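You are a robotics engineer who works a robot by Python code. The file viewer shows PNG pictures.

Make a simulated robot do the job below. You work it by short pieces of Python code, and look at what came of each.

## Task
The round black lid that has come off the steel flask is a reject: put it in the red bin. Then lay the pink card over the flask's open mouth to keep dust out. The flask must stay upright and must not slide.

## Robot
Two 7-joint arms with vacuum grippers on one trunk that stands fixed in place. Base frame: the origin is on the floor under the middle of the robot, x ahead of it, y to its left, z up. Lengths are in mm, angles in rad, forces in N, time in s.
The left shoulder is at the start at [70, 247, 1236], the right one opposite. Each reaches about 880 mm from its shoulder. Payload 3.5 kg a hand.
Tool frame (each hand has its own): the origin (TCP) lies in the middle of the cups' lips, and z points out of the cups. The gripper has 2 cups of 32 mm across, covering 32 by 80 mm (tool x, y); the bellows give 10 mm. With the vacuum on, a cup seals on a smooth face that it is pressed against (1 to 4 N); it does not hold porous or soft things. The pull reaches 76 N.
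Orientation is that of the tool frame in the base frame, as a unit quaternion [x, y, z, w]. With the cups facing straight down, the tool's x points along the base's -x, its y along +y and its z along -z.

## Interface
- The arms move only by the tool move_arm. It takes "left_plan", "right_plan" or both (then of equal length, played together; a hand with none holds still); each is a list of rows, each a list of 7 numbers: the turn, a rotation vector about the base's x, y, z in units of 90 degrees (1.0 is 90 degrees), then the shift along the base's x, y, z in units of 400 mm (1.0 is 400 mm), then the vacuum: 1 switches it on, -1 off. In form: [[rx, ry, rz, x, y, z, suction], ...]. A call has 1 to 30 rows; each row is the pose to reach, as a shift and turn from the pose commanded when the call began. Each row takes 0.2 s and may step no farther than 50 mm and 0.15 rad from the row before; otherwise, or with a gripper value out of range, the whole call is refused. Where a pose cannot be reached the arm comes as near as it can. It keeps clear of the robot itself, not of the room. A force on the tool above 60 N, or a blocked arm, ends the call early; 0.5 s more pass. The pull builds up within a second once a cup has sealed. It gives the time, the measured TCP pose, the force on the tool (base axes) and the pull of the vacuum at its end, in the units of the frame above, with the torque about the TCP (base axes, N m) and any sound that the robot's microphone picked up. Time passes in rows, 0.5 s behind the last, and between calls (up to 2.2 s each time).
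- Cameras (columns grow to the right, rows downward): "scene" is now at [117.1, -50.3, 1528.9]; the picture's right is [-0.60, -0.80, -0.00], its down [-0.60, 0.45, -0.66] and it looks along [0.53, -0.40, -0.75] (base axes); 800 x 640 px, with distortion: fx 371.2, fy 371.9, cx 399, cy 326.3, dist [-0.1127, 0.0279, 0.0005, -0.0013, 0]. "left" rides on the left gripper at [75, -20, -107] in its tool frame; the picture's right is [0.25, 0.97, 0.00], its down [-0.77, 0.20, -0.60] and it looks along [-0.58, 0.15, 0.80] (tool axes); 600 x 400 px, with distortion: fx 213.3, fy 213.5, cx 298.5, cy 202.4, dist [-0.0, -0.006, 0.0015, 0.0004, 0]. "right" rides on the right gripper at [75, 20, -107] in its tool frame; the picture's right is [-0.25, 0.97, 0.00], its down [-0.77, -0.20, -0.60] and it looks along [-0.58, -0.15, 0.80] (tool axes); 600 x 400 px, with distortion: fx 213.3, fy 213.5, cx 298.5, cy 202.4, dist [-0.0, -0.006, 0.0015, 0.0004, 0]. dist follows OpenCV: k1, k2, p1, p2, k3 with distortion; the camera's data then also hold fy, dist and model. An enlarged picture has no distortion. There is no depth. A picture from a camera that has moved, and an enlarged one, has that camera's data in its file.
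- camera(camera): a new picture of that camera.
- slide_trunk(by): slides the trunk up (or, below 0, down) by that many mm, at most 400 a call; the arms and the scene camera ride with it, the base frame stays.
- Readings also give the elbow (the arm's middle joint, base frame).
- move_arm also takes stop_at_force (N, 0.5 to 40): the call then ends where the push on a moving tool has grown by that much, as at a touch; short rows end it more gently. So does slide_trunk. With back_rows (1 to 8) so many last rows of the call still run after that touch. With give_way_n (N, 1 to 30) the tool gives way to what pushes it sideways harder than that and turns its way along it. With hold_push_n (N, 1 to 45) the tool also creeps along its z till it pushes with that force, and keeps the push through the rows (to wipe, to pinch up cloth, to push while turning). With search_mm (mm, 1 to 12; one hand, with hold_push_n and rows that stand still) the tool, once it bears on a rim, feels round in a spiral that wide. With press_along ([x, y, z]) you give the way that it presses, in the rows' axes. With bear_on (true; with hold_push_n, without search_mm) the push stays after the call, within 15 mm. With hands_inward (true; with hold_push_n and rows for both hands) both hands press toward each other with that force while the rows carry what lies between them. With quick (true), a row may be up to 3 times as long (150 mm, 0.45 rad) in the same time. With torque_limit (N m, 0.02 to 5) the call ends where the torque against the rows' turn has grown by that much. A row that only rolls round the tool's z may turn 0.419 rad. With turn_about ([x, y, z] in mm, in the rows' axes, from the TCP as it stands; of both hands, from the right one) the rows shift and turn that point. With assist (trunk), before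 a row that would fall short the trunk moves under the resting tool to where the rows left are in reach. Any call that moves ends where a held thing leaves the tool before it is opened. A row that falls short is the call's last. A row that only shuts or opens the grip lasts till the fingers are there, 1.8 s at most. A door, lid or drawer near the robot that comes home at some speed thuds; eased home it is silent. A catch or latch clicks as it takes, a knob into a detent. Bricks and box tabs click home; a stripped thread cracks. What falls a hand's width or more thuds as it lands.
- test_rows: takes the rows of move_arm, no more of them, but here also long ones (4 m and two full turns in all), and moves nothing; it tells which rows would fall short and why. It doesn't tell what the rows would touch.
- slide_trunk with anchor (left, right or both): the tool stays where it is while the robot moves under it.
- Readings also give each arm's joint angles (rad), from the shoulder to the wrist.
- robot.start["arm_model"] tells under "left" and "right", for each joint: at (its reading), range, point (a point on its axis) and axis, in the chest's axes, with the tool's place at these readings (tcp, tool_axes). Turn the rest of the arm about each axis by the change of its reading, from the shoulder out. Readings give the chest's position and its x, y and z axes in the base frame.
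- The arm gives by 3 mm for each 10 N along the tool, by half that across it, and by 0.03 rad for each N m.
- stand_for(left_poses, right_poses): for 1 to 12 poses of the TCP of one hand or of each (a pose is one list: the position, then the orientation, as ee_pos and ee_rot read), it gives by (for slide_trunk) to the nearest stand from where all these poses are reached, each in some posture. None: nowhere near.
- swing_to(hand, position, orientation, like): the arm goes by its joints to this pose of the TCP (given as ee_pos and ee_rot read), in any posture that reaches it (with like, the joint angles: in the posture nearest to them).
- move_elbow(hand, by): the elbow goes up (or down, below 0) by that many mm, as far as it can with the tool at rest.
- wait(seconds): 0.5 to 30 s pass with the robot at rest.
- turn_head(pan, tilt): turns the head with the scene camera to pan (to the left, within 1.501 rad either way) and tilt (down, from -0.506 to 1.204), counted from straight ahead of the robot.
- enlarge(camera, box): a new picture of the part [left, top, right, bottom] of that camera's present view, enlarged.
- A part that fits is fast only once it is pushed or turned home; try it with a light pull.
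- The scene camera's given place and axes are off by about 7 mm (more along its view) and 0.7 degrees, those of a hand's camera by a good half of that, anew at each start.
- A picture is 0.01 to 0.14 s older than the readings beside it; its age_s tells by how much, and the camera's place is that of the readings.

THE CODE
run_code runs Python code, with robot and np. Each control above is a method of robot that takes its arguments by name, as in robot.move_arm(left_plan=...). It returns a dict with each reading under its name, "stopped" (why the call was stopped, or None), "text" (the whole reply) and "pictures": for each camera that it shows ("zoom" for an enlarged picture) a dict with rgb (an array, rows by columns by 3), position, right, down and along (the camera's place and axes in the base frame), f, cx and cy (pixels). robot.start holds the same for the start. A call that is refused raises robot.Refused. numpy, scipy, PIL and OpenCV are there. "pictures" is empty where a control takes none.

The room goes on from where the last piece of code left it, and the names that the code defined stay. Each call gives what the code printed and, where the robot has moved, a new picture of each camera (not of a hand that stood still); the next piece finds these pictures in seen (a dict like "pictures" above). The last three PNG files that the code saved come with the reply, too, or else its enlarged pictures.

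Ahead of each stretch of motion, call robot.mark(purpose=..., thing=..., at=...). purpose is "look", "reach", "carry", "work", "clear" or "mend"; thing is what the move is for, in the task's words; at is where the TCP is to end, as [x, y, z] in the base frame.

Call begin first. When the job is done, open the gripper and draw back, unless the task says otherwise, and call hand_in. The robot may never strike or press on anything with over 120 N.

Request:
begin()

```text
The code runs in /workdir/runs/start0.
clock: 0.0
left_ee_pos: [458.8, -13.3, 1318.3]
left_ee_rot: [0.0, 1.0, 0.0, 0.0]
left_wrist_force: [-0.8, 0.0, -0.3]
left_wrist_torque: [-0.03, -0.01, 0.02]
left_pull: 0.1
left_joint angles: [2.78, -0.103, 0.836, 1.48, 0.726, -1.269, 0.119]
left_elbow: [214.9, 185.5, 1558.8]
right_ee_pos: [420.3, -477.5, 1319.3]
right_ee_rot: [0.0, 1.0, 0.0, 0.0]
right_wrist_force: [0.7, 0.9, 0.3]
right_wrist_torque: [-0.01, 0.05, -0.02]
right_pull: 0.0
right_joint angles: [2.833, -0.024, -0.929, 1.655, -0.815, -1.21, -0.12]
right_elbow: [197.6, -262.0, 1569.1]
trunk travel left (down, up): [-732.0, 108.0]
chest position: [-0.3, -0.8, 1234.7]
chest axes: [[1.0, -0.0002, -0.0001], [0.0002, 1.0, 0.0002], [0.0001, -0.0002, 1.0]]
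head pan, tilt: [-0.642, 0.85]
at 0 s; pictures: scene, right, left
```

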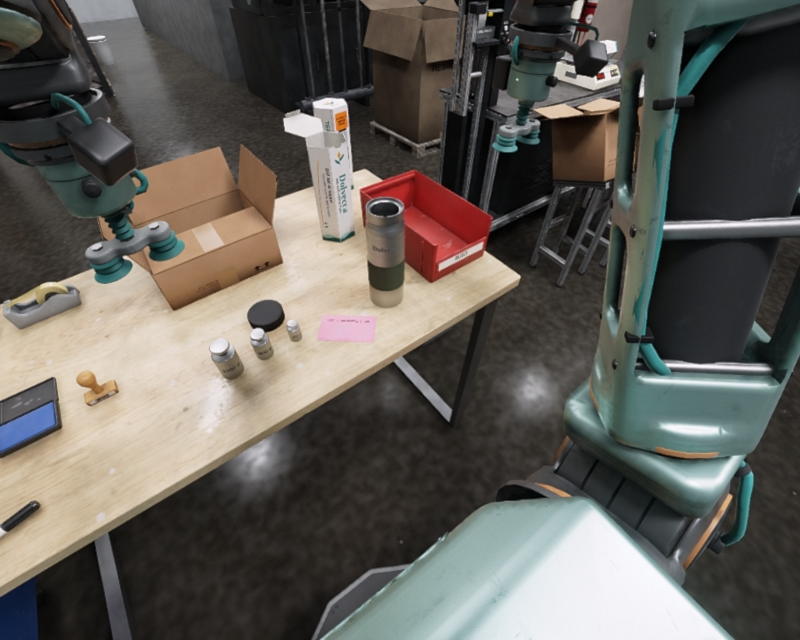

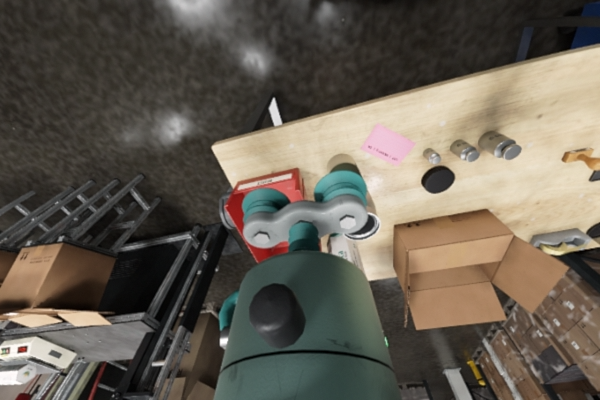

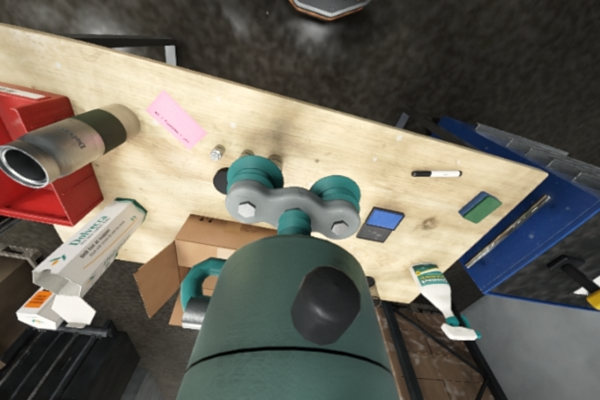

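```python
import cv2, json
from PIL import Image
S=robot.start
print(S.keys())
for k,p in S['pictures'].items():
    print(k,{a:(b if a!='rgb' else b.shape) for a,b in p.items()})
print(S['arm_model'])
z1=robot.enlarge(camera='scene',box=[190,260,400,400])
z2=robot.enlarge(camera='scene',box=[320,150,520,320])
z3=robot.enlarge(camera='right',box=[340,100,540,230])
print({a:(b if a!='rgb' else b.shape) for a,b in z1['pictures']['zoom'].items()})
```

```text
dict_keys(['stopped', 'text', 'clock', 'left_ee_pos', 'left_ee_rot', 'left_wrist_force', 'left_wrist_torque', 'left_pull', 'left_joint angles', 'left_elbow', 'right_ee_pos', 'right_ee_rot', 'right_wrist_force', 'right_wrist_torque', 'right_pull', 'right_joint angles', 'right_elbow', 'trunk travel left (down, up)', 'chest position', 'chest axes', 'head pan, tilt', 'pictures', 'arm_model'])
scene {'position': array([ 117.1,  -50.3, 1528.9]), 'right': array([-5.990e-01, -8.008e-01, -1.000e-04]), 'down': array([-0.6019,  0.4503, -0.6596]), 'along': array([ 0.5282, -0.395 , -0.7516]), 'f': 371.2, 'cx': 399.0, 'cy': 326.3, 'fy': 371.9, 'dist': array([-0.1127,  0.0279,  0.0005, -0.0013,  0.    ]), 'model': 'radial', 'age_s': 0.104, 'rgb': (640, 800, 3)}
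right {'position': array([ 347.7, -458. , 1426.5]), 'right': array([2.534e-01, 9.674e-01, 8.000e-04]), 'down': array([ 0.7711, -0.2025,  0.6038]), 'along': array([ 0.5842, -0.1524, -0.7972]), 'f': 213.3, 'cx': 298.5, 'cy': 202.4, 'fy': 213.5, 'dist': array([-0.    , -0.006 ,  0.0015,  0.0004,  0.    ]), 'model': 'radial', 'age_s': 0.1, 'rgb': (400, 600, 3)}
left {'position': array([ 383.9,  -32.2, 1425.1]), 'right': array([-2.533e-01,  9.674e-01,  5.000e-04]), 'down': array([0.77  , 0.2013, 0.6053]), 'along': array([ 0.5855,  0.1538, -0.7959]), 'f': 213.3, 'cx': 298.5, 'cy': 202.4, 'fy': 213.5, 'dist': array([-0.    , -0.006 ,  0.0015,  0.0004,  0.    ]), 'model': 'radial', 'age_s': 0.105, 'rgb': (400, 600, 3)}
{'left': {'at': [2.78013, -0.1028, 0.83566, 1.48004, 0.72676, -1.26833, 0.11816], 'range': [[-1.15192, 2.96706], [-0.40143, 2.56563], [-2.56563, 2.56563], [0.03491, 2.51327], [-1.46608, 1.46608], [-2.00713, 2.00713], [-3.00197, 3.00197]], 'point': [[69.9, 174.4, 0.1], [69.9, 246.9, 0.0], [107.5, 235.9, 99.8], [214.1, 187.4, 322.9], [384.6, -4.2, 295.6], [458.3, -13.0, 272.5], [458.3, -13.0, 217.5]], 'axis': [[0.0, -1.0, 0.0002], [-0.9354, 0.0001, 0.3535], [-0.3516, 0.1024, -0.9305], [0.7181, 0.6672, -0.198], [0.2957, -0.035, 0.9546], [-0.1182, -0.993, 0.0001], [-0.0002, 0.0002, 1.0]], 'slides': [False, False, False, False, False, False, False], 'tcp': [458.3, -13.0, 82.5], 'tool_axes': [[-1.0, 0.0003, -0.0002], [0.0003, 1.0, -0.0002], [0.0002, -0.0002, -1.0]]}, 'right': {'at': [2.83197, -0.02443, -0.92904, 1.65457, -0.81577, -1.20864, -0.12025], 'range': [[-1.15192, 2.96706], [-0.40143, 2.56563], [-2.56563, 2.56563], [0.03491, 2.51327], [-1.46608, 1.46608], [-2.00713, 2.00713], [-3.00197, 3.00197]], 'point': [[69.9, -174.0, 0.1], [69.9, -246.5, 0.1], [102.5, -243.9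, 102.2], [196.5, -262.6, 335.2], [347.9, -468.8, 302.2], [420.1, -477.5, 274.6], [420.1, -477.5, 219.6]], 'axis': [[0.0, -1.0, 0.0002], [0.9525, -0.0001, -0.3045], [0.3045, 0.0246, 0.9522], [0.7585, 0.5984, -0.258], [-0.3516, 0.0425, -0.9352], [-0.1202, -0.9927, 0.0001], [0.0001, -0.0001, -1.0]], 'slides': [False, False, False, False, False, False, False], 'tcp': [420.1, -477.6, 84.6], 'tool_axes': [[-1.0, 0.0002, -0.0001], [0.0002, 1.0, -0.0001], [0.0001, -0.0001, -1.0]]}}
{'position': array([ 117.1,  -50.3, 1528.9]), 'right': array([-5.990e-01, -8.008e-01, -1.000e-04]), 'down': array([-0.6019,  0.4503, -0.6596]), 'along': array([ 0.5282, -0.395 , -0.7516]), 'f': 1362.6, 'cx': 796.1, 'cy': 306.1, 'age_s': 0.104, 'rgb': (640, 800, 3)}
at 0 s; pictures: 002_zoom.png, 003_zoom.png, 004_zoom.png
```

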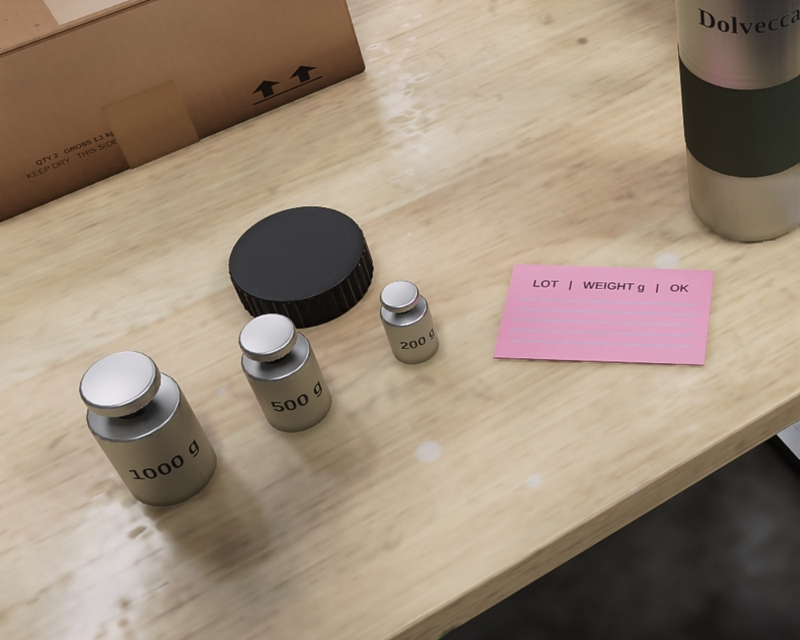

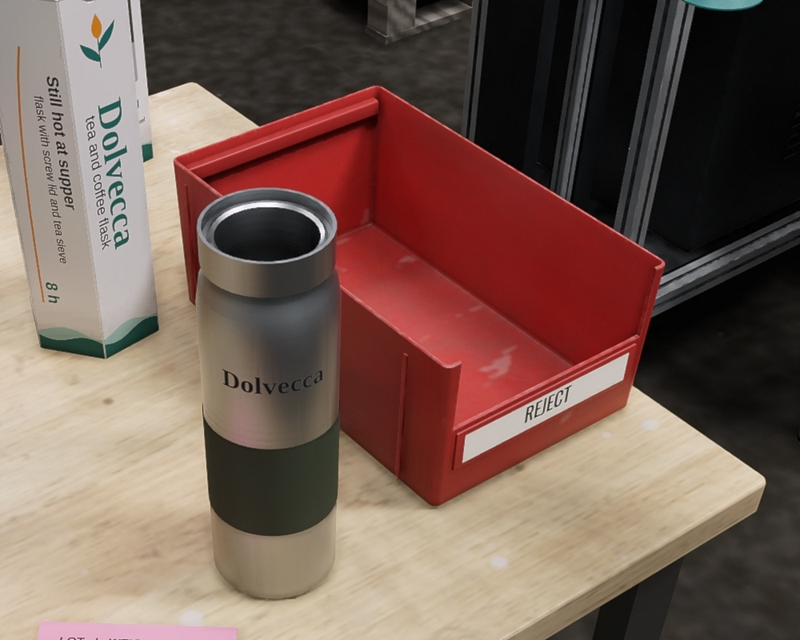

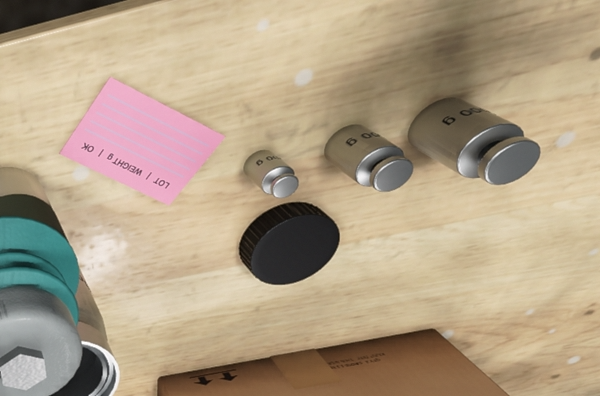

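```python
z4=robot.enlarge(camera='left',box=[130,75,250,195])
z5=robot.enlarge(camera='left',box=[0,80,150,230])
z6=robot.enlarge(camera='right',box=[200,130,400,270])
Z={i+1:z['pictures']['zoom'] for i,z in enumerate([z1,z2,z3,z4,z5,z6])}
for k,p in Z.items(): print(k,p['rgb'].shape,p['f'],p['cx'],p['cy'])
```

```text
1 (640, 800, 3) 1362.6 796.1 306.1
2 (640, 800, 3) 1344.3 318.9 662.8
3 (396, 600, 3) 628.5 -122.3 311.1
4 (396, 600, 3) 696.1 656.6 419.8
5 (396, 600, 3) 541.5 842.5 325.5
6 (396, 600, 3) 602.6 295.9 205.1
at 0 s; pictures: 005_zoom.png, 006_zoom.png, 007_zoom.png
```

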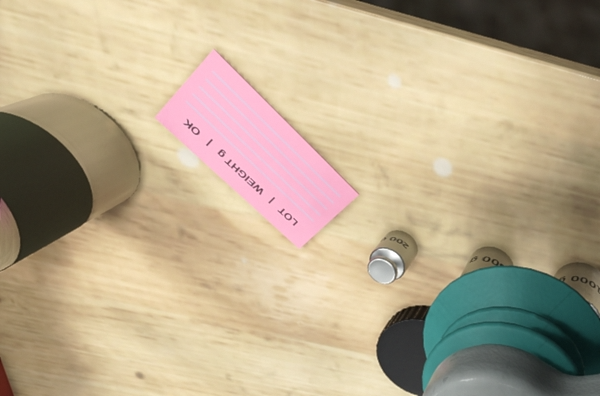

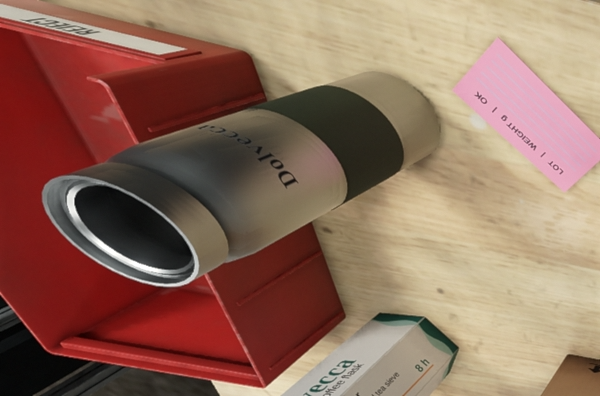

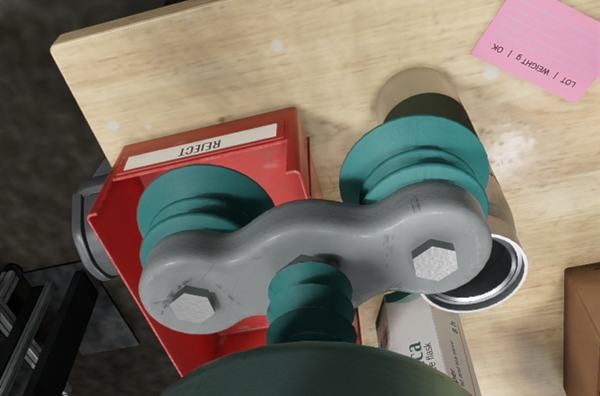

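```python
def ray(p,u,v):
    if 'dist' in p:
        K=np.array([[p['f'],0,p['cx']],[0,p['fy'],p['cy']],[0,0,1]])
        x,y=cv2.undistortPoints(np.array([[[u,v]]],float),K,np.array(p['dist'])).ravel()
    else:
        x=(u-p['cx'])/p['f']; y=(v-p['cy'])/p['f']
    d=p['right']*x+p['down']*y+p['along']
    return np.array(p['position'],float), d/np.linalg.norm(d)
def tri(obs):
    A=np.zeros((3,3));b=np.zeros(3);R=[]
    for p,u,v in obs:
        o,d=ray(p,u,v);M=np.eye(3)-np.outer(d,d);A+=M;b+=M@o;R.append((o,M))
    X=np.linalg.solve(A,b)
    return X,[round(float(np.linalg.norm(M@(X-o))),1) for o,M in R]
def onz(p,u,v,z):
    o,d=ray(p,u,v);return o+d*(z-o[2])/d[2]
def proj(p,X):
    X=np.array(X,float)-p['position'];c=np.array([X@p['right'],X@p['down'],X@p['along']])
    if 'dist' in p:
        K=np.array([[p['f'],0,p['cx']],[0,p['fy'],p['cy']],[0,0,1]])
        return cv2.projectPoints(c.reshape(1,3),np.zeros(3),np.zeros(3),K,np.array(p['dist']))[0].ravel()
    return np.array([p['cx']+p['f']*c[0]/c[2],p['cy']+p['f']*c[1]/c[2]])
np.set_printoptions(precision=1,suppress=True)
c1=[(513,264),(714,270),(704,365),(494,357)]
c3=[(168,206),(60,152),(111,77),(225,136)]
c4=[(301,248),(156,117),(214,49),(359,194)]
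C=[]
for a,b,c in zip(c1,c3,c4):
    X,r=tri([(Z[1],*a),(Z[3],*b),(Z[4],*c)]);C.append(X);print(X,r, tri([(Z[3],*b),(Z[4],*c)]))
C=np.array(C);print(C.mean(0),[np.linalg.norm(C[i]-C[(i+1)%4]) for i in range(4)])
for n,a,b,c in [('spot',(429,452),(304,77),(442,167)),('spot2',(535,481),(263,24),(394,80)),('200g',(399,293),(285,186),(383,270))]:
    print(n,tri([(Z[1],*a),(Z[3],*b),(Z[4],*c)]))
print('lid',tri([(Z[1],298,253),(Z[3],294,249)]))
print('500',tri([(Z[1],267,335),(Z[3],393,175)]))
print('1000',tri([(Z[1],118,380),(Z[3],513,161)]))
print('flask',tri([(Z[2],266,225),(Z[5],120,231),(Z[6],474,273)]))
```

```text
[ 689.9 -258.7  891. ] [9.4, 3.3, 9.4] (array([ 691.4, -258.5,  879.7]), [4.1, 4.1])
[ 607.6 -354.9  895. ] [8.6, 2.7, 8.7] (array([ 608.7, -355.3,  883.1]), [3.2, 3.2])
[ 550.8 -308.4  893.9] [6.9, 2.6, 8.3] (array([ 550.9, -308.2,  884.2]), [4.1, 4.1])
[ 630.  -212.   892.7] [8.1, 3.0, 8.4] (array([ 630.9, -210.9,  882.1]), [3.7, 3.7])
[ 619.6 -283.5  893.1] [np.float64(126.62794857503013), np.float64(73.44950068296622), np.float64(124.76541606273956), np.float64(75.94678174563137)]
spot (array([ 593.4, -150.7,  890.7]), [7.1, 3.1, 7.9])
spot2 (array([ 540.5, -188.4,  890.9]), [6.9, 3.1, 8.1])
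200g (array([ 666.3, -179.5,  937.6]), [9.4, 3.5, 9.0])
lid (array([ 756.8, -152. ,  918. ]), [6.3, 6.3])
500 (array([ 670.4, -107. ,  955.9]), [4.8, 4.8])
1000 (array([670.3, -31.9, 972.9]), [5.3, 5.3])
flask (array([ 643. , -412.6, 1140.1]), [9.2, 7.9, 2.3])
at 0 s; pictures: none, as the robot has not moved
```

```python
z7=robot.enlarge(camera='scene',box=[70,190,210,302])
z8=robot.enlarge(camera='scene',box=[460,80,590,184])
z9=robot.enlarge(camera='left',box=[200,130,400,262])
for i,z in zip([7,8,9],[z7,z8,z9]): Z[i]=z['pictures']['zoom']
from scipy.spatial.transform import Rotation as Rot
def tool2base(pos,q,t): return np.array(pos)+Rot.from_quat(q).apply(t)
for h,i in (('left',7),('right',8),('left',9),('right',6)):
    for y in (-24,24):
        print(h,i,y,proj(Z[i],tool2base(S[h+'_ee_pos'],S[h+'_ee_rot'],[0,y,0])))
```

```text
left 7 -24 [583.1 413.8]
left 7 24 [295.2 517. ]
right 8 -24 [398.6 427.8]
right 8 24 [268.9 477.7]
left 9 -24 [176.2 177.6]
left 9 24 [401.7 225.3]
right 6 -24 [189.4 205.4]
right 6 24 [403.3 159.3]
at 0 s; pictures: 008_zoom.png, 009_zoom.png, 010_zoom.png
```

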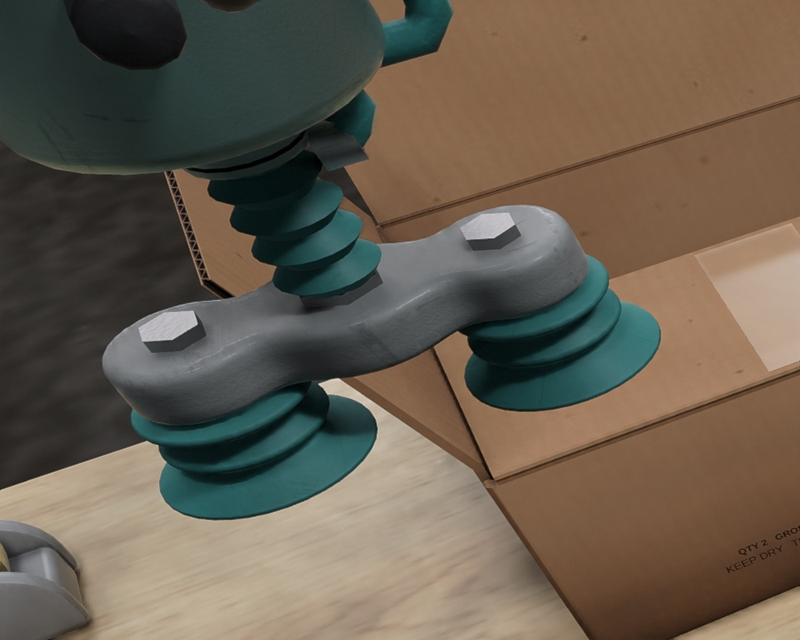

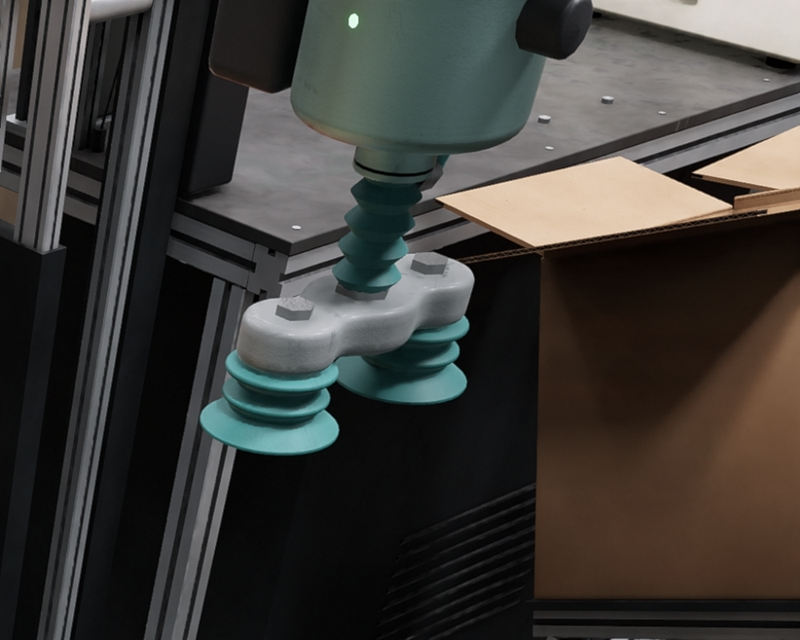

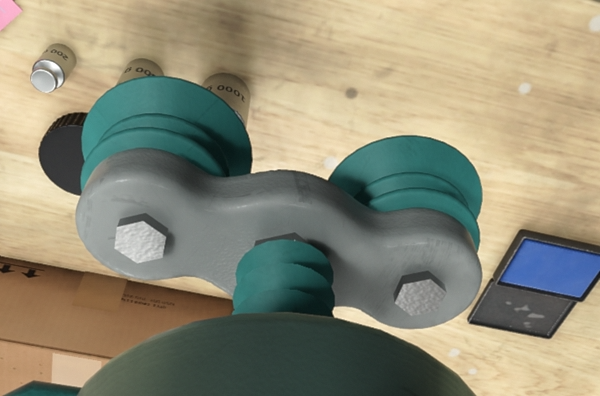

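```python
from scipy.optimize import least_squares
def teal_contour(p):
    a=p['rgb'].astype(float)
    a=cv2.GaussianBlur(a,(0,0),0.8)
    m=((a[...,1]-a[...,0])>0.22*a[...,1]+2)&(a[...,1]>35)&((a[...,2]-a[...,0])>0.18*a[...,1]+2)
    cs,_=cv2.findContours(m.astype(np.uint8),cv2.RETR_EXTERNAL,cv2.CHAIN_APPROX_NONE)
    return np.vstack([c[:,0] for c in cs if len(c)>100]).astype(float)
def inpoly(P,poly):
    poly=np.array(poly,np.float32)
    return P[[cv2.pointPolygonTest(poly,(float(x),float(y)),False)>0 for x,y in P]]
lips=[]
T={i:teal_contour(Z[i]) for i in (6,7,8,9)}
lips.append((7,'left',24,inpoly(T[7],[(150,478),(250,470),(340,410),(345,385),(400,400),(380,480),(230,540),(150,520)])))
lips.append((7,'left',-24,inpoly(T[7],[(455,368),(560,375),(630,320),(635,295),(680,320),(650,390),(540,425),(455,410)])))
lips.append((8,'right',24,inpoly(T[8],[(190,405),(215,405),(270,430),(330,415),(350,415),(345,460),(190,465)])))
lips.append((8,'right',-24,inpoly(T[8],[(345,385),(400,385),(460,370),(480,370),(480,415),(345,415)])))
lips.append((9,'left',-24,inpoly(T[9],[(75,135),(100,125),(160,95),(230,130),(245,160),(265,160),(250,90),(150,60),(80,90)])))
lips.append((9,'left',24,inpoly(T[9],[(325,165),(345,172),(410,155),(465,185),(475,205),(495,205),(490,150),(410,120),(340,140)])))
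lips.append((6,'right',-24,inpoly(T[6],[(125,220),(145,220),(195,185),(260,200),(280,195),(240,155),(150,155)])))
lips.append((6,'right',24,inpoly(T[6],[(330,190),(350,190),(410,135),(470,160),(495,160),(470,105),(380,105),(335,150)])))
ims=[]
for i in (6,7,8,9):
    im=Z[i]['rgb'].copy()
    for j,h,y,P in lips:
        if j==i:
            for u,v in P.astype(int): im[v,u]=(255,0,0)
    ims.append(im)
Image.fromarray(np.hstack([ims[0],ims[3]])).save('a.png');Image.fromarray(np.hstack([ims[1],ims[2]])).save('b.png')
```

```text
at 0 s; pictures: a.png, b.png
```

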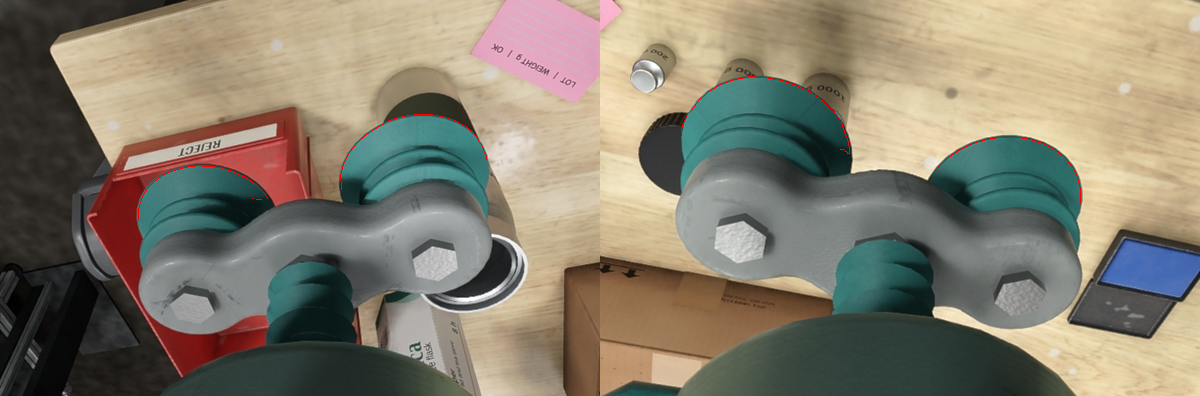

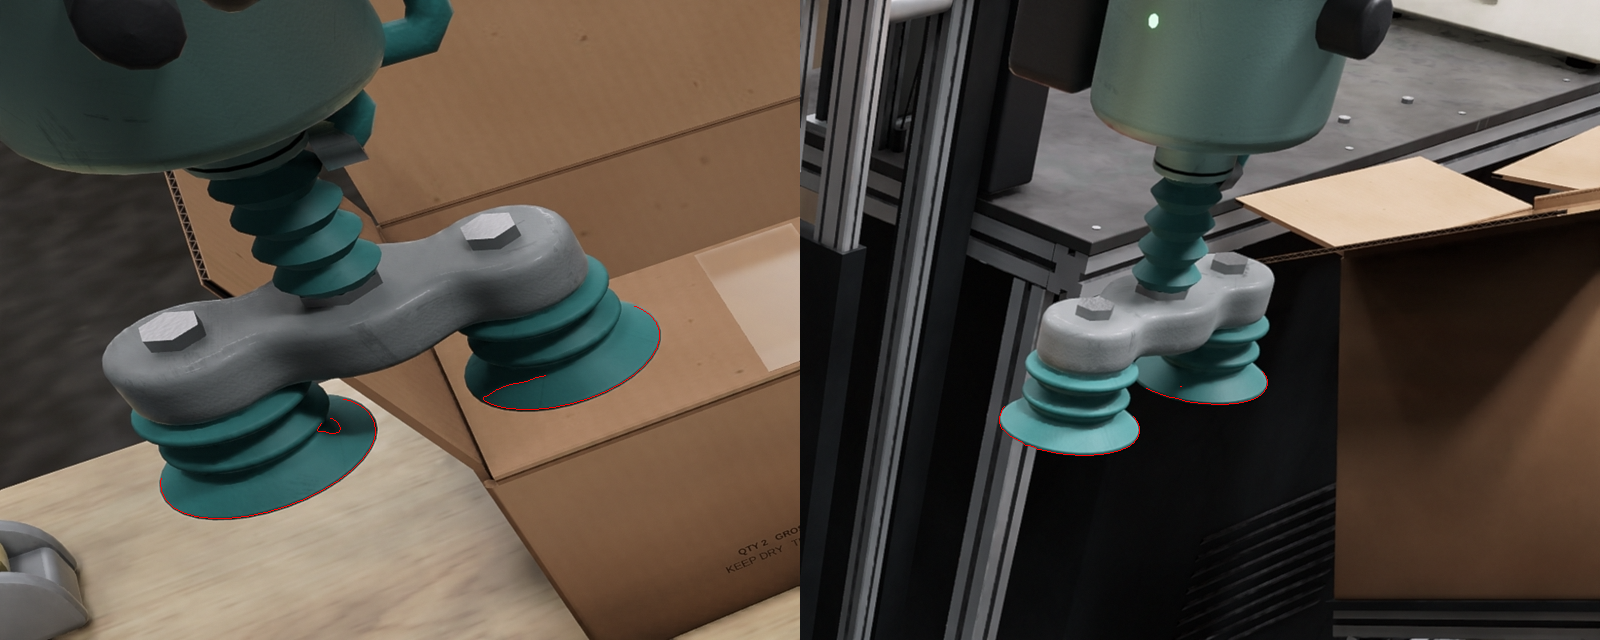

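```python
camof={1:'scene',2:'scene',7:'scene',8:'scene',3:'right',6:'right',4:'left',5:'left',9:'left'}
def corr(p,c):
    R=np.array([p['right'],p['down'],p['along']]).T
    R2=R@Rot.from_rotvec(c[3:6]).as_matrix()
    q=dict(p);q['position']=np.array(p['position'])+R@c[:3];q['right'],q['down'],q['along']=R2.T
    return q
tabpts=[[(1,*a),(3,*b),(4,*c)] for a,b,c in zip(c1,c3,c4)]
tabpts+=[[(1,429,452),(3,304,77),(4,442,167)],[(1,535,481),(3,263,24),(4,394,80)],[(1,667,262),(3,80,173),(4,188,157),(6,490,74)],[(2,499,562),(6,277,46)],[(2,650,425),(6,113,126)]]
free=[[(1,399,293),(3,285,186),(4,382,270)],[(1,267,335),(3,393,175)],[(1,118,380),(3,513,161)],[(2,464,435),(6,276,124),(5,187,51)],[(2,629,353),(6,124,171)],[(2,458,364),(5,88,79)],[(2,176,160),(5,264,387)]]
bolts=[(7,'left',24,169,326),(7,'left',-24,488,225),(8,'right',24,294,303),(8,'right',-24,429,259),(9,'left',-24,140,241),(9,'left',24,419,297),(6,'right',-24,193,308),(6,'right',24,435,264)]
idx={'scene':0,'left':1,'right':2}
def res(x,verbose=False):
    cs=x[:18].reshape(3,6);zt,hb,zl,rl=x[18:22]
    P={i:corr(Z[i],cs[idx[camof[i]]]) for i in camof}
    r=[]
    r+=list(cs[0,:3]/np.array([5,5,7]))+list(cs[0,3:]/0.009)
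    for k in (1,2): r+=list(cs[k,:3]/3)+list(cs[k,3:]/0.005)
    r+=[zl/0.5,(rl-16)/0.3]
    k=22
    for t in tabpts:
        X=np.array([x[k],x[k+1],zt]);k+=2
        e=[proj(P[i],X)-(u,v) for i,u,v in t]
        if verbose: print('tab',X,np.array(e).ravel())
        r+=list(np.ravel(e))
    for t in free:
        X=x[k:k+3];k+=3
        e=[proj(P[i],X)-(u,v) for i,u,v in t]
        if verbose: print('free',X,np.array(e).ravel())
        r+=list(np.ravel(e)/1.5)
    for i,h,y,u,v in bolts:
        e=proj(P[i],tool2base(S[h+'_ee_pos'],S[h+'_ee_rot'],[0,y,-hb]))-(u,v)
        if verbose: print('bolt',i,e)
        r+=list(e/2)
    for i,h,y,Q in lips:
        c=tool2base(S[h+'_ee_pos'],S[h+'_ee_rot'],[0,y,zl])
        Q=Q[np.linspace(0,len(Q)-1,14).astype(int)]
        e=np.array([np.linalg.norm(onz(P[i],u,v,c[2])-c)-rl for u,v in Q])
        if verbose: print('lip',i,e)
        r+=list(e/0.7)
    return np.array(r)
x0=list(np.zeros(18))+[885,30,0,16]
for t in tabpts: x0+=list(tri([(Z[i],u,v) for i,u,v in t])[0][:2])
for t in free: x0+=list(tri([(Z[i],u,v) for i,u,v in t])[0])
sol=least_squares(res,x0,loss='soft_l1',x_scale='jac')
sol=least_squares(res,sol.x,loss='cauchy',f_scale=2,x_scale='jac')
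res(sol.x,True)
CS=sol.x[:18].reshape(3,6)
print(CS[:,:3],np.degrees(CS[:,3:]).round(2).tolist(),sol.x[18:22])
cov=np.linalg.inv(sol.jac.T@sol.jac);print(np.sqrt(np.diag(cov))[18:30])
```

```text
tab [ 690.4 -258.6  881.5] [ 0.6  0.4  0.7 -0.3 -0.4  1.4]
tab [ 608.9 -356.9  881.5] [-0.4  2.2 -1.   1.1 -0.  -0.1]
tab [ 550.5 -309.5  881.5] [-0.2  0.3 -1.5 -0.1  0.4  0.2]
tab [ 630.6 -211.5  881.5] [-0.4  0.8 -1.1  0.3 -0.   0. ]
tab [ 592.5 -149.2  881.5] [-0.2 -0.9 -0.2 -0.3  0.5 -0.6]
tab [ 539.1 -187.3  881.5] [-0.5 -0.2  0.1 -0.  -0.3 -0.5]
tab [ 634.2 -338.7  881.5] [ 0.5 -0.7  1.   0.2 -0.6  0.3  0.8 -1.1]
tab [ 554.4 -533.1  881.5] [ 0.  -0.3  0.1 -0.2]
tab [ 594.8 -720.4  881.5] [ 0.5 -0.4  0.8 -0.1]
free [ 666.1 -178.5  929.7] [ 0.5  0.8  0.5  0.6 -0.4  0.6]
free [ 666.3 -103.4  946.6] [-0.1 -0.1 -0.1 -0.3]
free [665.2 -28.4 965.3] [0.1 0.2 0.1 0.3]
free [ 617.4 -551.7  916.3] [-1.  26.9 -0.5  0.7 -0.3 -0.8]
free [ 615.9 -704.2  940.6] [-0.1 -0.1 -0.1 -0.1]
free [ 615.4 -535.8 1007. ] [ 0.3 -1.4  0.9 -1. ]
free [ 932.1 -530.4 1005.2] [ 0.  -0.3  0.2 -0.3]
bolt 7 [-0.   0.2]
bolt 7 [-0.6  1. ]
bolt 8 [1.9 1.6]
bolt 8 [ 1.9 -0.3]
bolt 9 [-0.3  1.1]
bolt 9 [ 0.1 -0.6]
bolt 6 [-1.3  1.2]
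bolt 6 [ 1.  -0.6]
lip 7 [ 0.4  0.1  0.1  0.   0.1  0.1  0.1  0.1  0.1 -0.1 -0.3 -0.2 -6.1 -6.7]
lip 7 [-9.8 -7.  -4.  -0.2 -0.  -0.1  0.   0.   0.   0.1  0.2 -0.  -0.  -0.1]
lip 8 [1.2 0.5 0.3 0.1 0.2 0.3 0.  0.4 0.4 0.1 0.2 0.1 0.2 1. ]
lip 8 [-7.7  0.  -0.2 -0.3  0.  -0.2 -0.2  0.3  0.1  0.3  0.2  0.2  0.1  0.6]
lip 9 [ 0.3  0.1 -0.   0.1  0.3 -1.5 -0.2 -0.   0.2  0.1  0.2  0.2  0.2  0.3]
lip 9 [-0.1 -0.2 -0.1 -0.3 -0.3  0.1  0.  -0.   0.   0.  -0.2 -0.1 -0.2 -0.1]
lip 6 [ 0.  -0.1 -0.2 -0.1 -0.1 -0.3 -0.3 -2.1 -0.3 -0.1 -0.1 -0.2 -0.2 -0. ]
lip 6 [ 0.3  0.2  0.   0.   0.1  0.  -0.1 -0.3 -0.2  0.2  0.1  0.1  0.2  0.3]
[[-0.7  7.3  2.8]
 [ 2.   4.7  3.6]
 [-3.3 -4.5 -5.6]] [[-0.47, 0.27, -0.1], [0.19, -0.43, 0.05], [-0.12, 0.02, 0.04]] [881.5  26.9  -0.   16.3]
[3.3 0.5 0.5 0.1 2.7 1.2 2.4 1.5 2.  1.3 2.4 1. ]
at 0 s; pictures: none, as the robot has not moved
```

```python
def cc(p,cam): return corr(p,CS[idx[cam]])
P={i:cc(Z[i],camof[i]) for i in camof}
zl=cc(robot.enlarge(camera='scene',box=[225,285,305,349])['pictures']['zoom'],'scene')
zr=cc(robot.enlarge(camera='right',box=[400,155,475,205])['pictures']['zoom'],'right')
zf=cc(robot.enlarge(camera='scene',box=[345,180,425,244])['pictures']['zoom'],'scene')
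print('lid',tri([(P[1],298,253),(P[3],294,249)]))
print('flask',tri([(P[2],266,225),(P[5],120,231),(P[6],474,273)]))
for n,u,v in [('FL',458,364),('FR',663,264),('BR',380,87),('BL',176,160)]: print(n,onz(P[2],u,v,1006))
for n,u,v in [('FLb',437,505),('FRb',626,405),('floor BR',372,223),('floor FR',573,364),('carton',105,358),('carton',40,347),('carton',158,329)]: print(n,onz(P[2],u,v,882))
Ps=cc(S['pictures']['scene'],'scene');Pl=cc(S['pictures']['left'],'left');Pr=cc(S['pictures']['right'],'right')
print('box',onz(Ps,173,309,882),onz(Ps,282,262,882),tri([(Ps,272,227),(Pr,409,250)]),tri([(Ps,155,274),(Pr,513,235)]))
```

```text
lid (array([ 754.8, -148.7,  906.4]), [0.6, 0.6])
flask (array([ 644.7, -413.9, 1132.4]), [1.1, 0.7, 0.5])
FL [ 615.5 -535.8 1006. ]
FR [ 616.8 -721.5 1006. ]
BR [ 929.7 -724.  1006. ]
BL [ 930.7 -529.5 1006. ]
FLb [ 622.  -535.6  882. ]
FRb [ 621.8 -722.   882. ]
floor BR [ 934.3 -724.8  882. ]
floor FR [ 682.4 -725.2  882. ]
carton [ 906.  -436.4  882. ]
carton [ 948.7 -402.7  882. ]
carton [ 913.6 -490.2  882. ]
box [932.2  31.  882. ] [ 928.5 -265.2  882. ] (array([ 917.7, -262.4, 1000.3]), [1.1, 1.1]) (array([ 922.3,   23. , 1000.4]), [1.4, 1.4])
at 0 s; pictures: 011_zoom.png, 012_zoom.png, 013_zoom.png
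```

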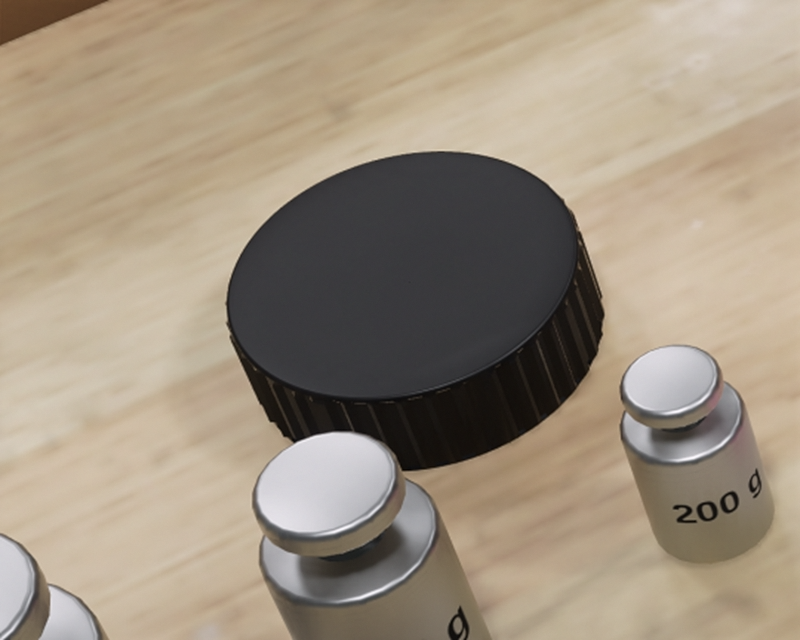

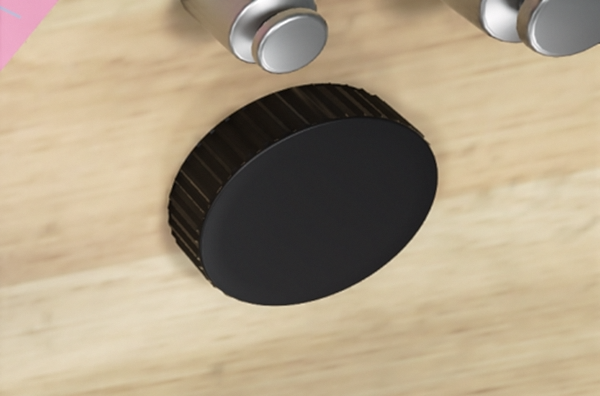

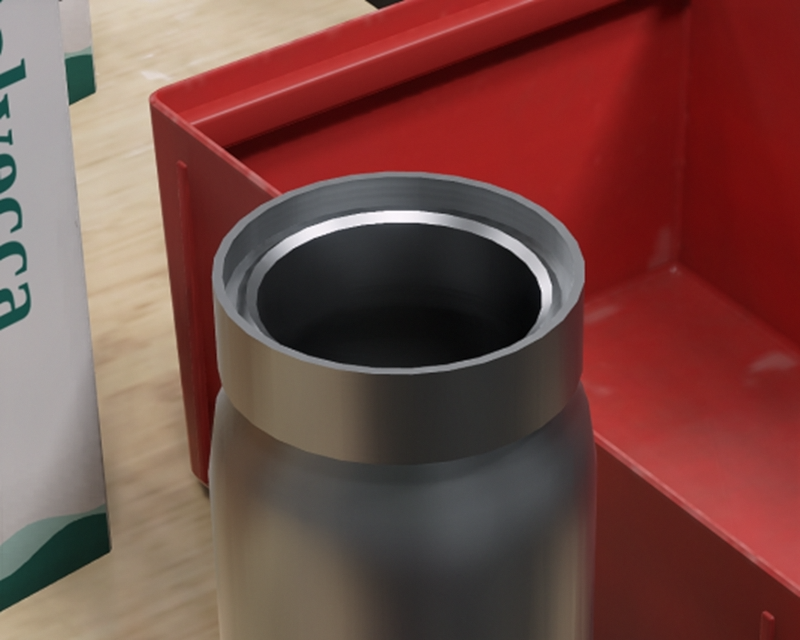

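```python
def fitcirc(obs,x0):
    f=lambda x:[np.linalg.norm(onz(p,u,v,x[2])[:2]-x[:2])-x[3] for p,pts in obs for u,v in pts]
    s=least_squares(f,x0);return s.x,np.abs(s.fun).max()
LID,e=fitcirc([(zl,[(227,305),(250,240),(320,182),(440,152),(530,173),(577,240),(545,320),(460,378),(350,400),(265,375)]),(zr,[(201,247),(240,168),(300,129),(365,116),(420,135),(438,178),(410,240),(350,287),(280,305),(222,291)])],[755,-149,906,40]);print(LID,e)
FL,e=fitcirc([(zf,[(213,272),(245,215),(320,180),(400,171),(480,181),(553,216),(585,272),(550,333),(480,365),(400,374),(310,361),(240,325)]),(P[5],[(42,196),(70,175),(130,192),(180,229),(199,264),(170,287),(110,269),(60,231)]),(P[6],[(528,264),(500,236),(460,313),(505,299),(425,298)])],[645,-414,1132,40]);print(FL,e)
CARD=np.array([[690.4,-258.6],[608.9,-356.9],[550.5,-309.5],[630.6,-211.5]]);CC=CARD.mean(0)
d=(CARD[0]-CARD[1])+(CARD[3]-CARD[2]);d/=np.linalg.norm(d);print(CC,np.degrees(np.arctan2(d[1],d[0])),[np.linalg.norm(CARD[i]-CARD[(i+1)%4]) for i in range(4)])
R0=Rot.from_quat([0,1,0,0])
def Q(yaw): return (Rot.from_euler('z',yaw,degrees=True)*R0)
def pose(p,yaw): return [float(a) for a in p]+Q(yaw).as_quat().tolist()
for yaw in (0,-40):
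  for n,p in [('lid',[755,-149,900]),('bin',[740,-630,905]),('card',[620,-284,878]),('flask',[645,-414,1132]),('over',[700,-414,1230])]:
    print(yaw,n,robot.stand_for(right_poses=[pose(p,yaw)])['text'],'|',robot.stand_for(left_poses=[pose(p,yaw)])['text'])
print(tri([(Ps,303,124),(Pl,73,309)]))
robot.enlarge(camera='scene',box=[250,80,450,250])
```

```text
[ 756.8 -148.   906.2   40.3] 0.848600671596941
[ 648.  -415.8 1130.6   37.4] 1.4560812690130973
[ 620.1 -284.1] 50.53777245434461 [np.float64(127.69158155493255), np.float64(75.21515804676605), np.float64(126.57017816215637), np.float64(76.12128480260957)]
0 lid by: None | by: None
0 bin by: None | by: None
0 card by: -100.0 | by: None
0 flask by: 100.0 | by: None
0 over by: 100.0 | by: None
-40 lid by: None | by: None
-40 bin by: None | by: None
-40 card by: -100.0 | by: None
-40 flask by: 100.0 | by: None
-40 over by: 100.0 | by: None
(array([1030.7, -437.2, 1173.6]), [2.0, 2.0])
at 0 s; pictures: scene, 034_zoom.png
```

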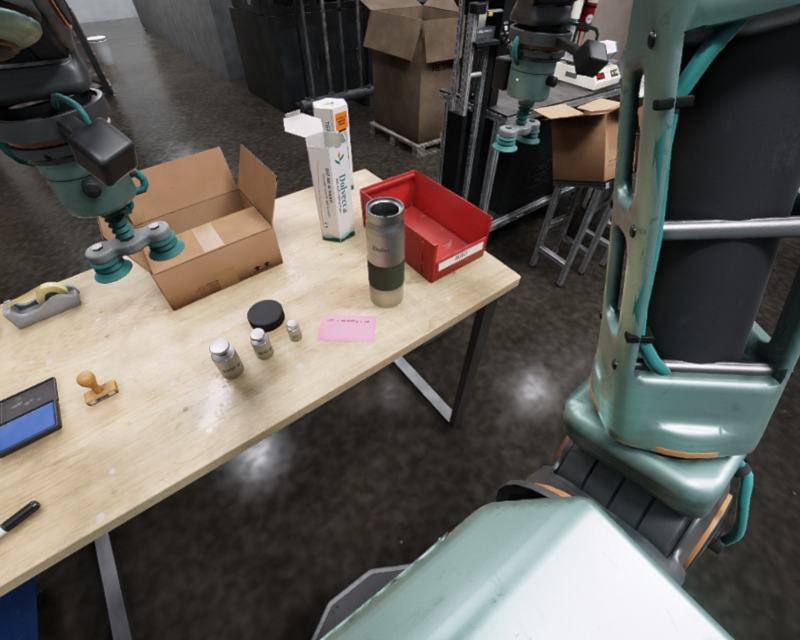

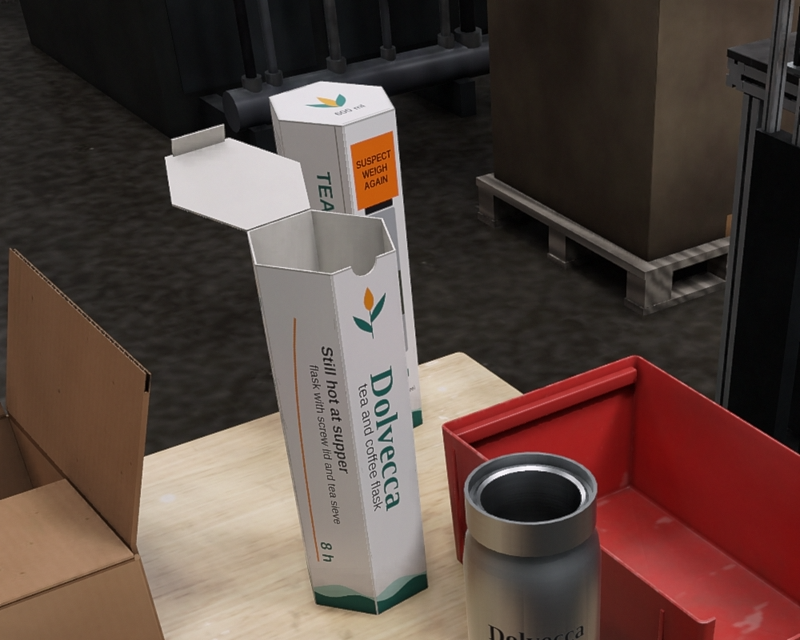

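```python
AM=S['arm_model']
def fk(h,q,chest=None):
    m=AM[h];R=np.eye(3);t=np.zeros(3);pts=[]
    for i in range(7):
        p=np.array(m['point'][i]);a=np.array(m['axis'][i]);a=a/np.linalg.norm(a)
        pts.append(R@p+t)
        Ri=Rot.from_rotvec(a*(q[i]-m['at'][i])).as_matrix()
        t=t+R@(p-Ri@p);R=R@Ri
    ch=np.array(S['chest position'] if chest is None else chest)
    return R@np.array(m['tcp'])+t+ch,R@np.array(m['tool_axes']).T,np.array(pts)+ch
qR=np.array(S['right_joint angles'])
print(fk('right',qR))
rg=np.array(AM['right']['range'])
pts=fk('right',qR)[2];print([np.linalg.norm(pts[i+1]-pts[i]) for i in range(6)])
from scipy.optimize import minimize
for e in (0.035,0.1,0.2,0.3,0.4,0.5,0.6,0.8):
    for j5 in (0,-0.3,-0.6):
        q=qR.copy();q[3]=e;q[4]=j5;pts=fk('right',q)[2];print(e,j5,round(np.linalg.norm(pts[5]-pts[1]),1),end=' | ')
    print()
def row(p0,R0_,p,R,v):
    return list((R*R0_.inv()).as_rotvec()/(np.pi/2))+list((np.array(p,float)-p0)/400)+[v]
p0=np.array(S['right_ee_pos'])
for p,yaw in [([757,-148,905],0),([733,-151,905],90),([733,-151,905],-82),([680,-590,910],-30),([620,-284,880],-40),([648,-416,1132],-40)]:
    print(p,yaw,robot.test_rows(right_plan=[row(p0,R0,p,Q(yaw),-1)])['text'])
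```

```text
(array([ 419.3, -478.5, 1319.4]), array([[-1.,  0., -0.],
       [ 0.,  1.,  0.],
       [ 0.,  0., -1.]]), array([[  69.6, -174.8, 1234.8],
       [  69.6, -247.3, 1234.8],
       [ 102.1, -244.7, 1336.9],
       [ 195.9, -263.6, 1570. ],
       [ 347.2, -469.8, 1537. ],
       [ 419.4, -478.5, 1509.4],
       [ 419.4, -478.5, 1454.4]]))
[np.float64(72.49999999999997), np.float64(107.20974769114984), np.float64(251.94183852627557), np.float64(257.9329370204587), np.float64(77.78361009878624), np.float64(55.000000000000064)]
0.035 0 692.0 | 0.035 -0.3 688.9 | 0.035 -0.6 679.9 | 
0.1 0 693.3 | 0.1 -0.3 690.2 | 0.1 -0.6 681.1 | 
0.2 0 693.8 | 0.2 -0.3 690.7 | 0.2 -0.6 681.7 | 
0.3 0 692.6 | 0.3 -0.3 689.5 | 0.3 -0.6 680.6 | 
0.4 0 689.6 | 0.4 -0.3 686.6 | 0.4 -0.6 677.7 | 
0.5 0 685.0 | 0.5 -0.3 682.0 | 0.5 -0.6 673.3 | 
0.6 0 678.6 | 0.6 -0.3 675.7 | 0.6 -0.6 667.1 | 
0.8 0 660.8 | 0.8 -0.3 658.0 | 0.8 -0.6 649.8 | 
[757, -148, 905] 0 right hand would fall short: row 1 (row 1: the arm is stretched; short by 18.0 mm and 0.0 rad; the last pose is in reach with the trunk moved by -100.0 mm; with assist the robot looks for a place from which the rows are in reach)
[733, -151, 905] 90 every row is in reach
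[733, -151, 905] -82 every row is in reach
[680, -590, 910] -30 right hand would fall short: row 1 (row 1: the arm is stretched; short by 25.0 mm and 0.035 rad; no clear posture reaches the last pose from here; it does with the tool turned by [-0.262, -0.454, 0.0] rad about the base axes; with assist the robot looks for a place from which the rows are in reach)
[620, -284, 880] -40 every row is in reach
[648, -416, 1132] -40 every row is in reach
at 0 s; pictures: scene
```

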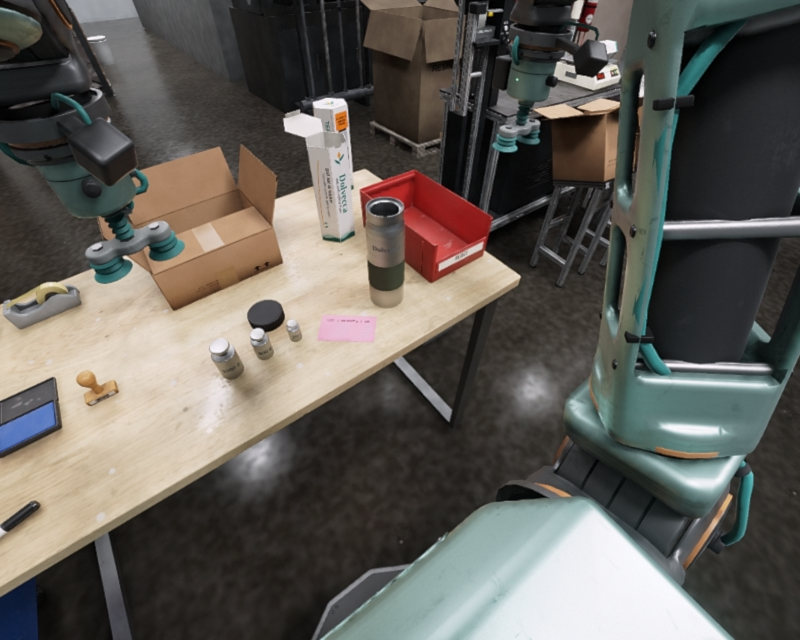

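```python
from scipy.spatial.transform import Slerp
from scipy.interpolate import BSpline
def path(ctrl,Ra,Rb,vmax=42,rspan=(0,1),nmax=30,acc=0.28):
    ctrl=np.array(ctrl,float);n=len(ctrl);k=min(3,n-1)
    t=np.r_[[0]*k,np.linspace(0,1,n-k+1),[1]*k]
    X=BSpline(t,ctrl,k)(np.linspace(0,1,1000))
    s=np.r_[0,np.cumsum(np.linalg.norm(np.diff(X,axis=0),axis=1))];L=s[-1]
    ang=(Rb*Ra.inv()).magnitude()
    N=int(min(nmax,max(3,np.ceil(L/(vmax*(1-acc))),np.ceil(ang/(0.12*(1-acc)*(rspan[1]-rspan[0]))))))
    u=np.linspace(0,1,2001);w=np.clip(np.minimum(u,1-u)/acc,0,1);w=np.sin(w*np.pi/2)
    f=np.cumsum(w);f/=f[-1]
    fr=np.interp(np.arange(1,N+1)/N,u,f)
    Pp=np.array([np.interp(fr*L,s,X[:,j]) for j in range(3)]).T
    g=np.clip((fr-rspan[0])/(rspan[1]-rspan[0]),0,1)
    Rs=Slerp([0,1],Rot.concatenate([Ra,Rb]))(g)
    return Pp,Rs
def rows_of(p0,Ra,Pp,Rs,v): return [[float(a) for a in row(np.array(p0,float),Ra,Pp[i],Rs[i],v)] for i in range(len(Pp))]
SH=np.array([69.6,-247.3,1234.8])
def lean(p,yaw,deg):
    r=np.array([p[0]-SH[0],p[1]-SH[1],0]);r/=np.linalg.norm(r)
    return Rot.from_rotvec(np.cross(r,[0,0,1])*np.radians(deg))*Q(yaw)
Rl=Q(60)
cup=np.array([LID[0]-9.9,LID[1]-1.4,LID[2]])
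tl=cup-Rl.apply([0,-24,0]);print(tl,np.linalg.norm(tl+[0,0,185]-SH), tl+Rl.apply([0,24,0]))
Pp,Rs=path([p0,[540,-330,1300],[700,-160,1200],tl+[0,0,150],tl+[0,0,30]],R0,Rl,rspan=(0,0.8))
rw=rows_of(p0,R0,Pp,Rs,-1);print(Pp)
print(robot.test_rows(right_plan=rw+[row(p0,R0,tl+[0,0,10],Rl,-1),row(p0,R0,tl+[0,0,-12],Rl,-1)])['text'])
for dg in (9,11,13):
    tb=np.array([668,-615,908.]);Rb=lean(tb,25,dg);print(Rb.apply([0,0,1]).round(2).tolist(),np.linalg.norm(tb+Rb.apply([0,0,-190])-SH))
    print(robot.test_rows(right_plan=rw+[row(p0,R0,[680,-250,1210],Rl,-1),row(p0,R0,[640,-560,1210],Rb,-1),row(p0,R0,tb,Rb,-1)])['text'])
```

```text
[ 726.1 -137.4  906.2] 680.9262585573431 [ 705.3 -125.4  906.2]
[[ 423.1 -474.  1318.8]
 [ 431.5 -463.8 1317.4]
 [ 444.8 -447.5 1314.8]
 [ 462.3 -426.3 1310.9]
 [ 483.1 -401.4 1305.4]
 [ 505.9 -374.5 1298.3]
 [ 529.2 -347.3 1289.6]
 [ 552.6 -320.5 1279.2]
 [ 575.8 -294.4 1267. ]
 [ 598.6 -269.1 1252.7]
 [ 621.  -244.9 1236. ]
 [ 642.5 -222.  1216.5]
 [ 662.7 -200.8 1194. ]
 [ 681.  -182.  1168. ]
 [ 696.5 -166.2 1138.4]
 [ 708.4 -154.3 1105.5]
 [ 716.7 -146.3 1070.4]
 [ 721.7 -141.5 1035.2]
 [ 724.4 -139.  1002.6]
 [ 725.6 -137.9  974.9]
 [ 726.  -137.5  953.8]
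 [ 726.1 -137.4  940.7]
 [ 726.1 -137.4  936.2]]
every row is in reach
[0.13, -0.08, -0.99] 686.8610825802499
every row is in reach
[0.16, -0.1, -0.98] 680.7030291710146
every row is in reach
[0.19, -0.12, -0.97] 674.644828587195
every row is in reach
at 0 s; pictures: scene
```

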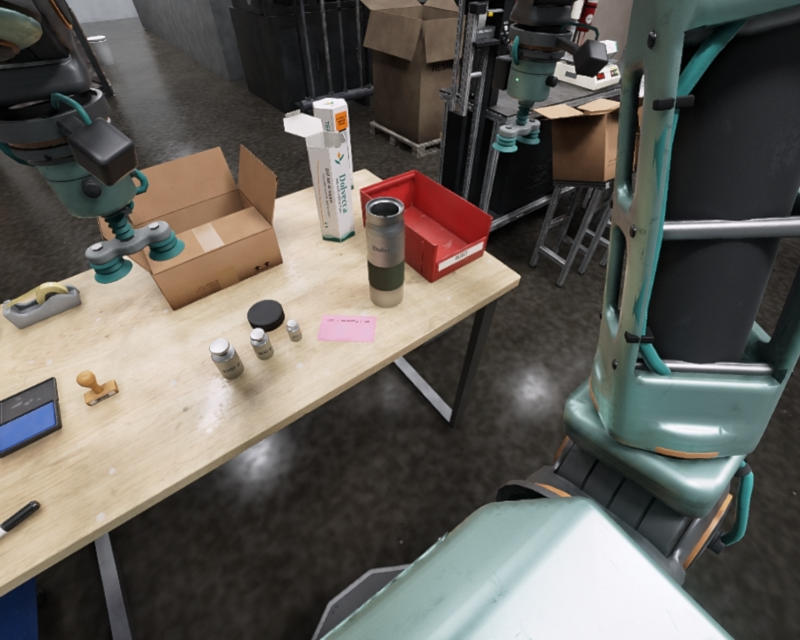

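```python
Rl=Q(80)
cup=np.array([LID[0]-6,LID[1]-0.8,LID[2]])
tl=cup-Rl.apply([0,-24,0]);print(tl)
Pp,Rs=path([p0,[540,-330,1300],[700,-165,1200],tl+[0,0,150],tl+[0,0,22]],R0,Rl,rspan=(0,0.85))
rw=rows_of(p0,R0,Pp,Rs,-1)
t=robot.test_rows(right_plan=rw+[row(p0,R0,tl+[0,0,-12],Rl,-1)])['text'];print(t)
if t.startswith('every'):
    robot.mark(purpose='reach',thing='round black lid',at=tl.tolist())
    r=robot.move_arm(right_plan=rw);print(r['text'])
    cp,cR=Pp[-1],Rl
```

```text
[ 727.1 -144.7  906.2]
every row is in reach
clock: 5.0
left_ee_pos: [459.1, -13.5, 1318.1]
left_ee_rot: [0.0, 1.0, 0.0, 0.0]
left_wrist_force: [0.4, 0.1, 1.0]
left_wrist_torque: [0.04, 0.0, 0.0]
left_pull: 0.1
left_joint angles: [2.78, -0.103, 0.836, 1.478, 0.726, -1.269, 0.119]
left_elbow: [214.9, 185.5, 1558.8]
right_ee_pos: [727.9, -145.8, 929.7]
right_ee_rot: [-0.643, 0.766, -0.002, -0.001]
right_wrist_force: [0.0, 0.2, -0.5]
right_wrist_torque: [-0.02, 0.04, 0.01]
right_pull: 0.1
right_joint angles: [1.595, -0.136, -0.276, 0.393, -0.67, -1.117, -0.649]
right_elbow: [424.1, -207.1, 1213.1]
right joints allow a turn about the tool's z of: [4.887, -2.443]
trunk travel left (down, up): [-732.0, 108.0]
chest position: [-0.2, -0.7, 1234.7]
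chest axes: [[1.0, 0.0, -0.0002], [0.0, 1.0, 0.0001], [0.0002, -0.0001, 1.0]]
head pan, tilt: [-0.642, 0.85]
at 5 s; pictures: scene, right
```

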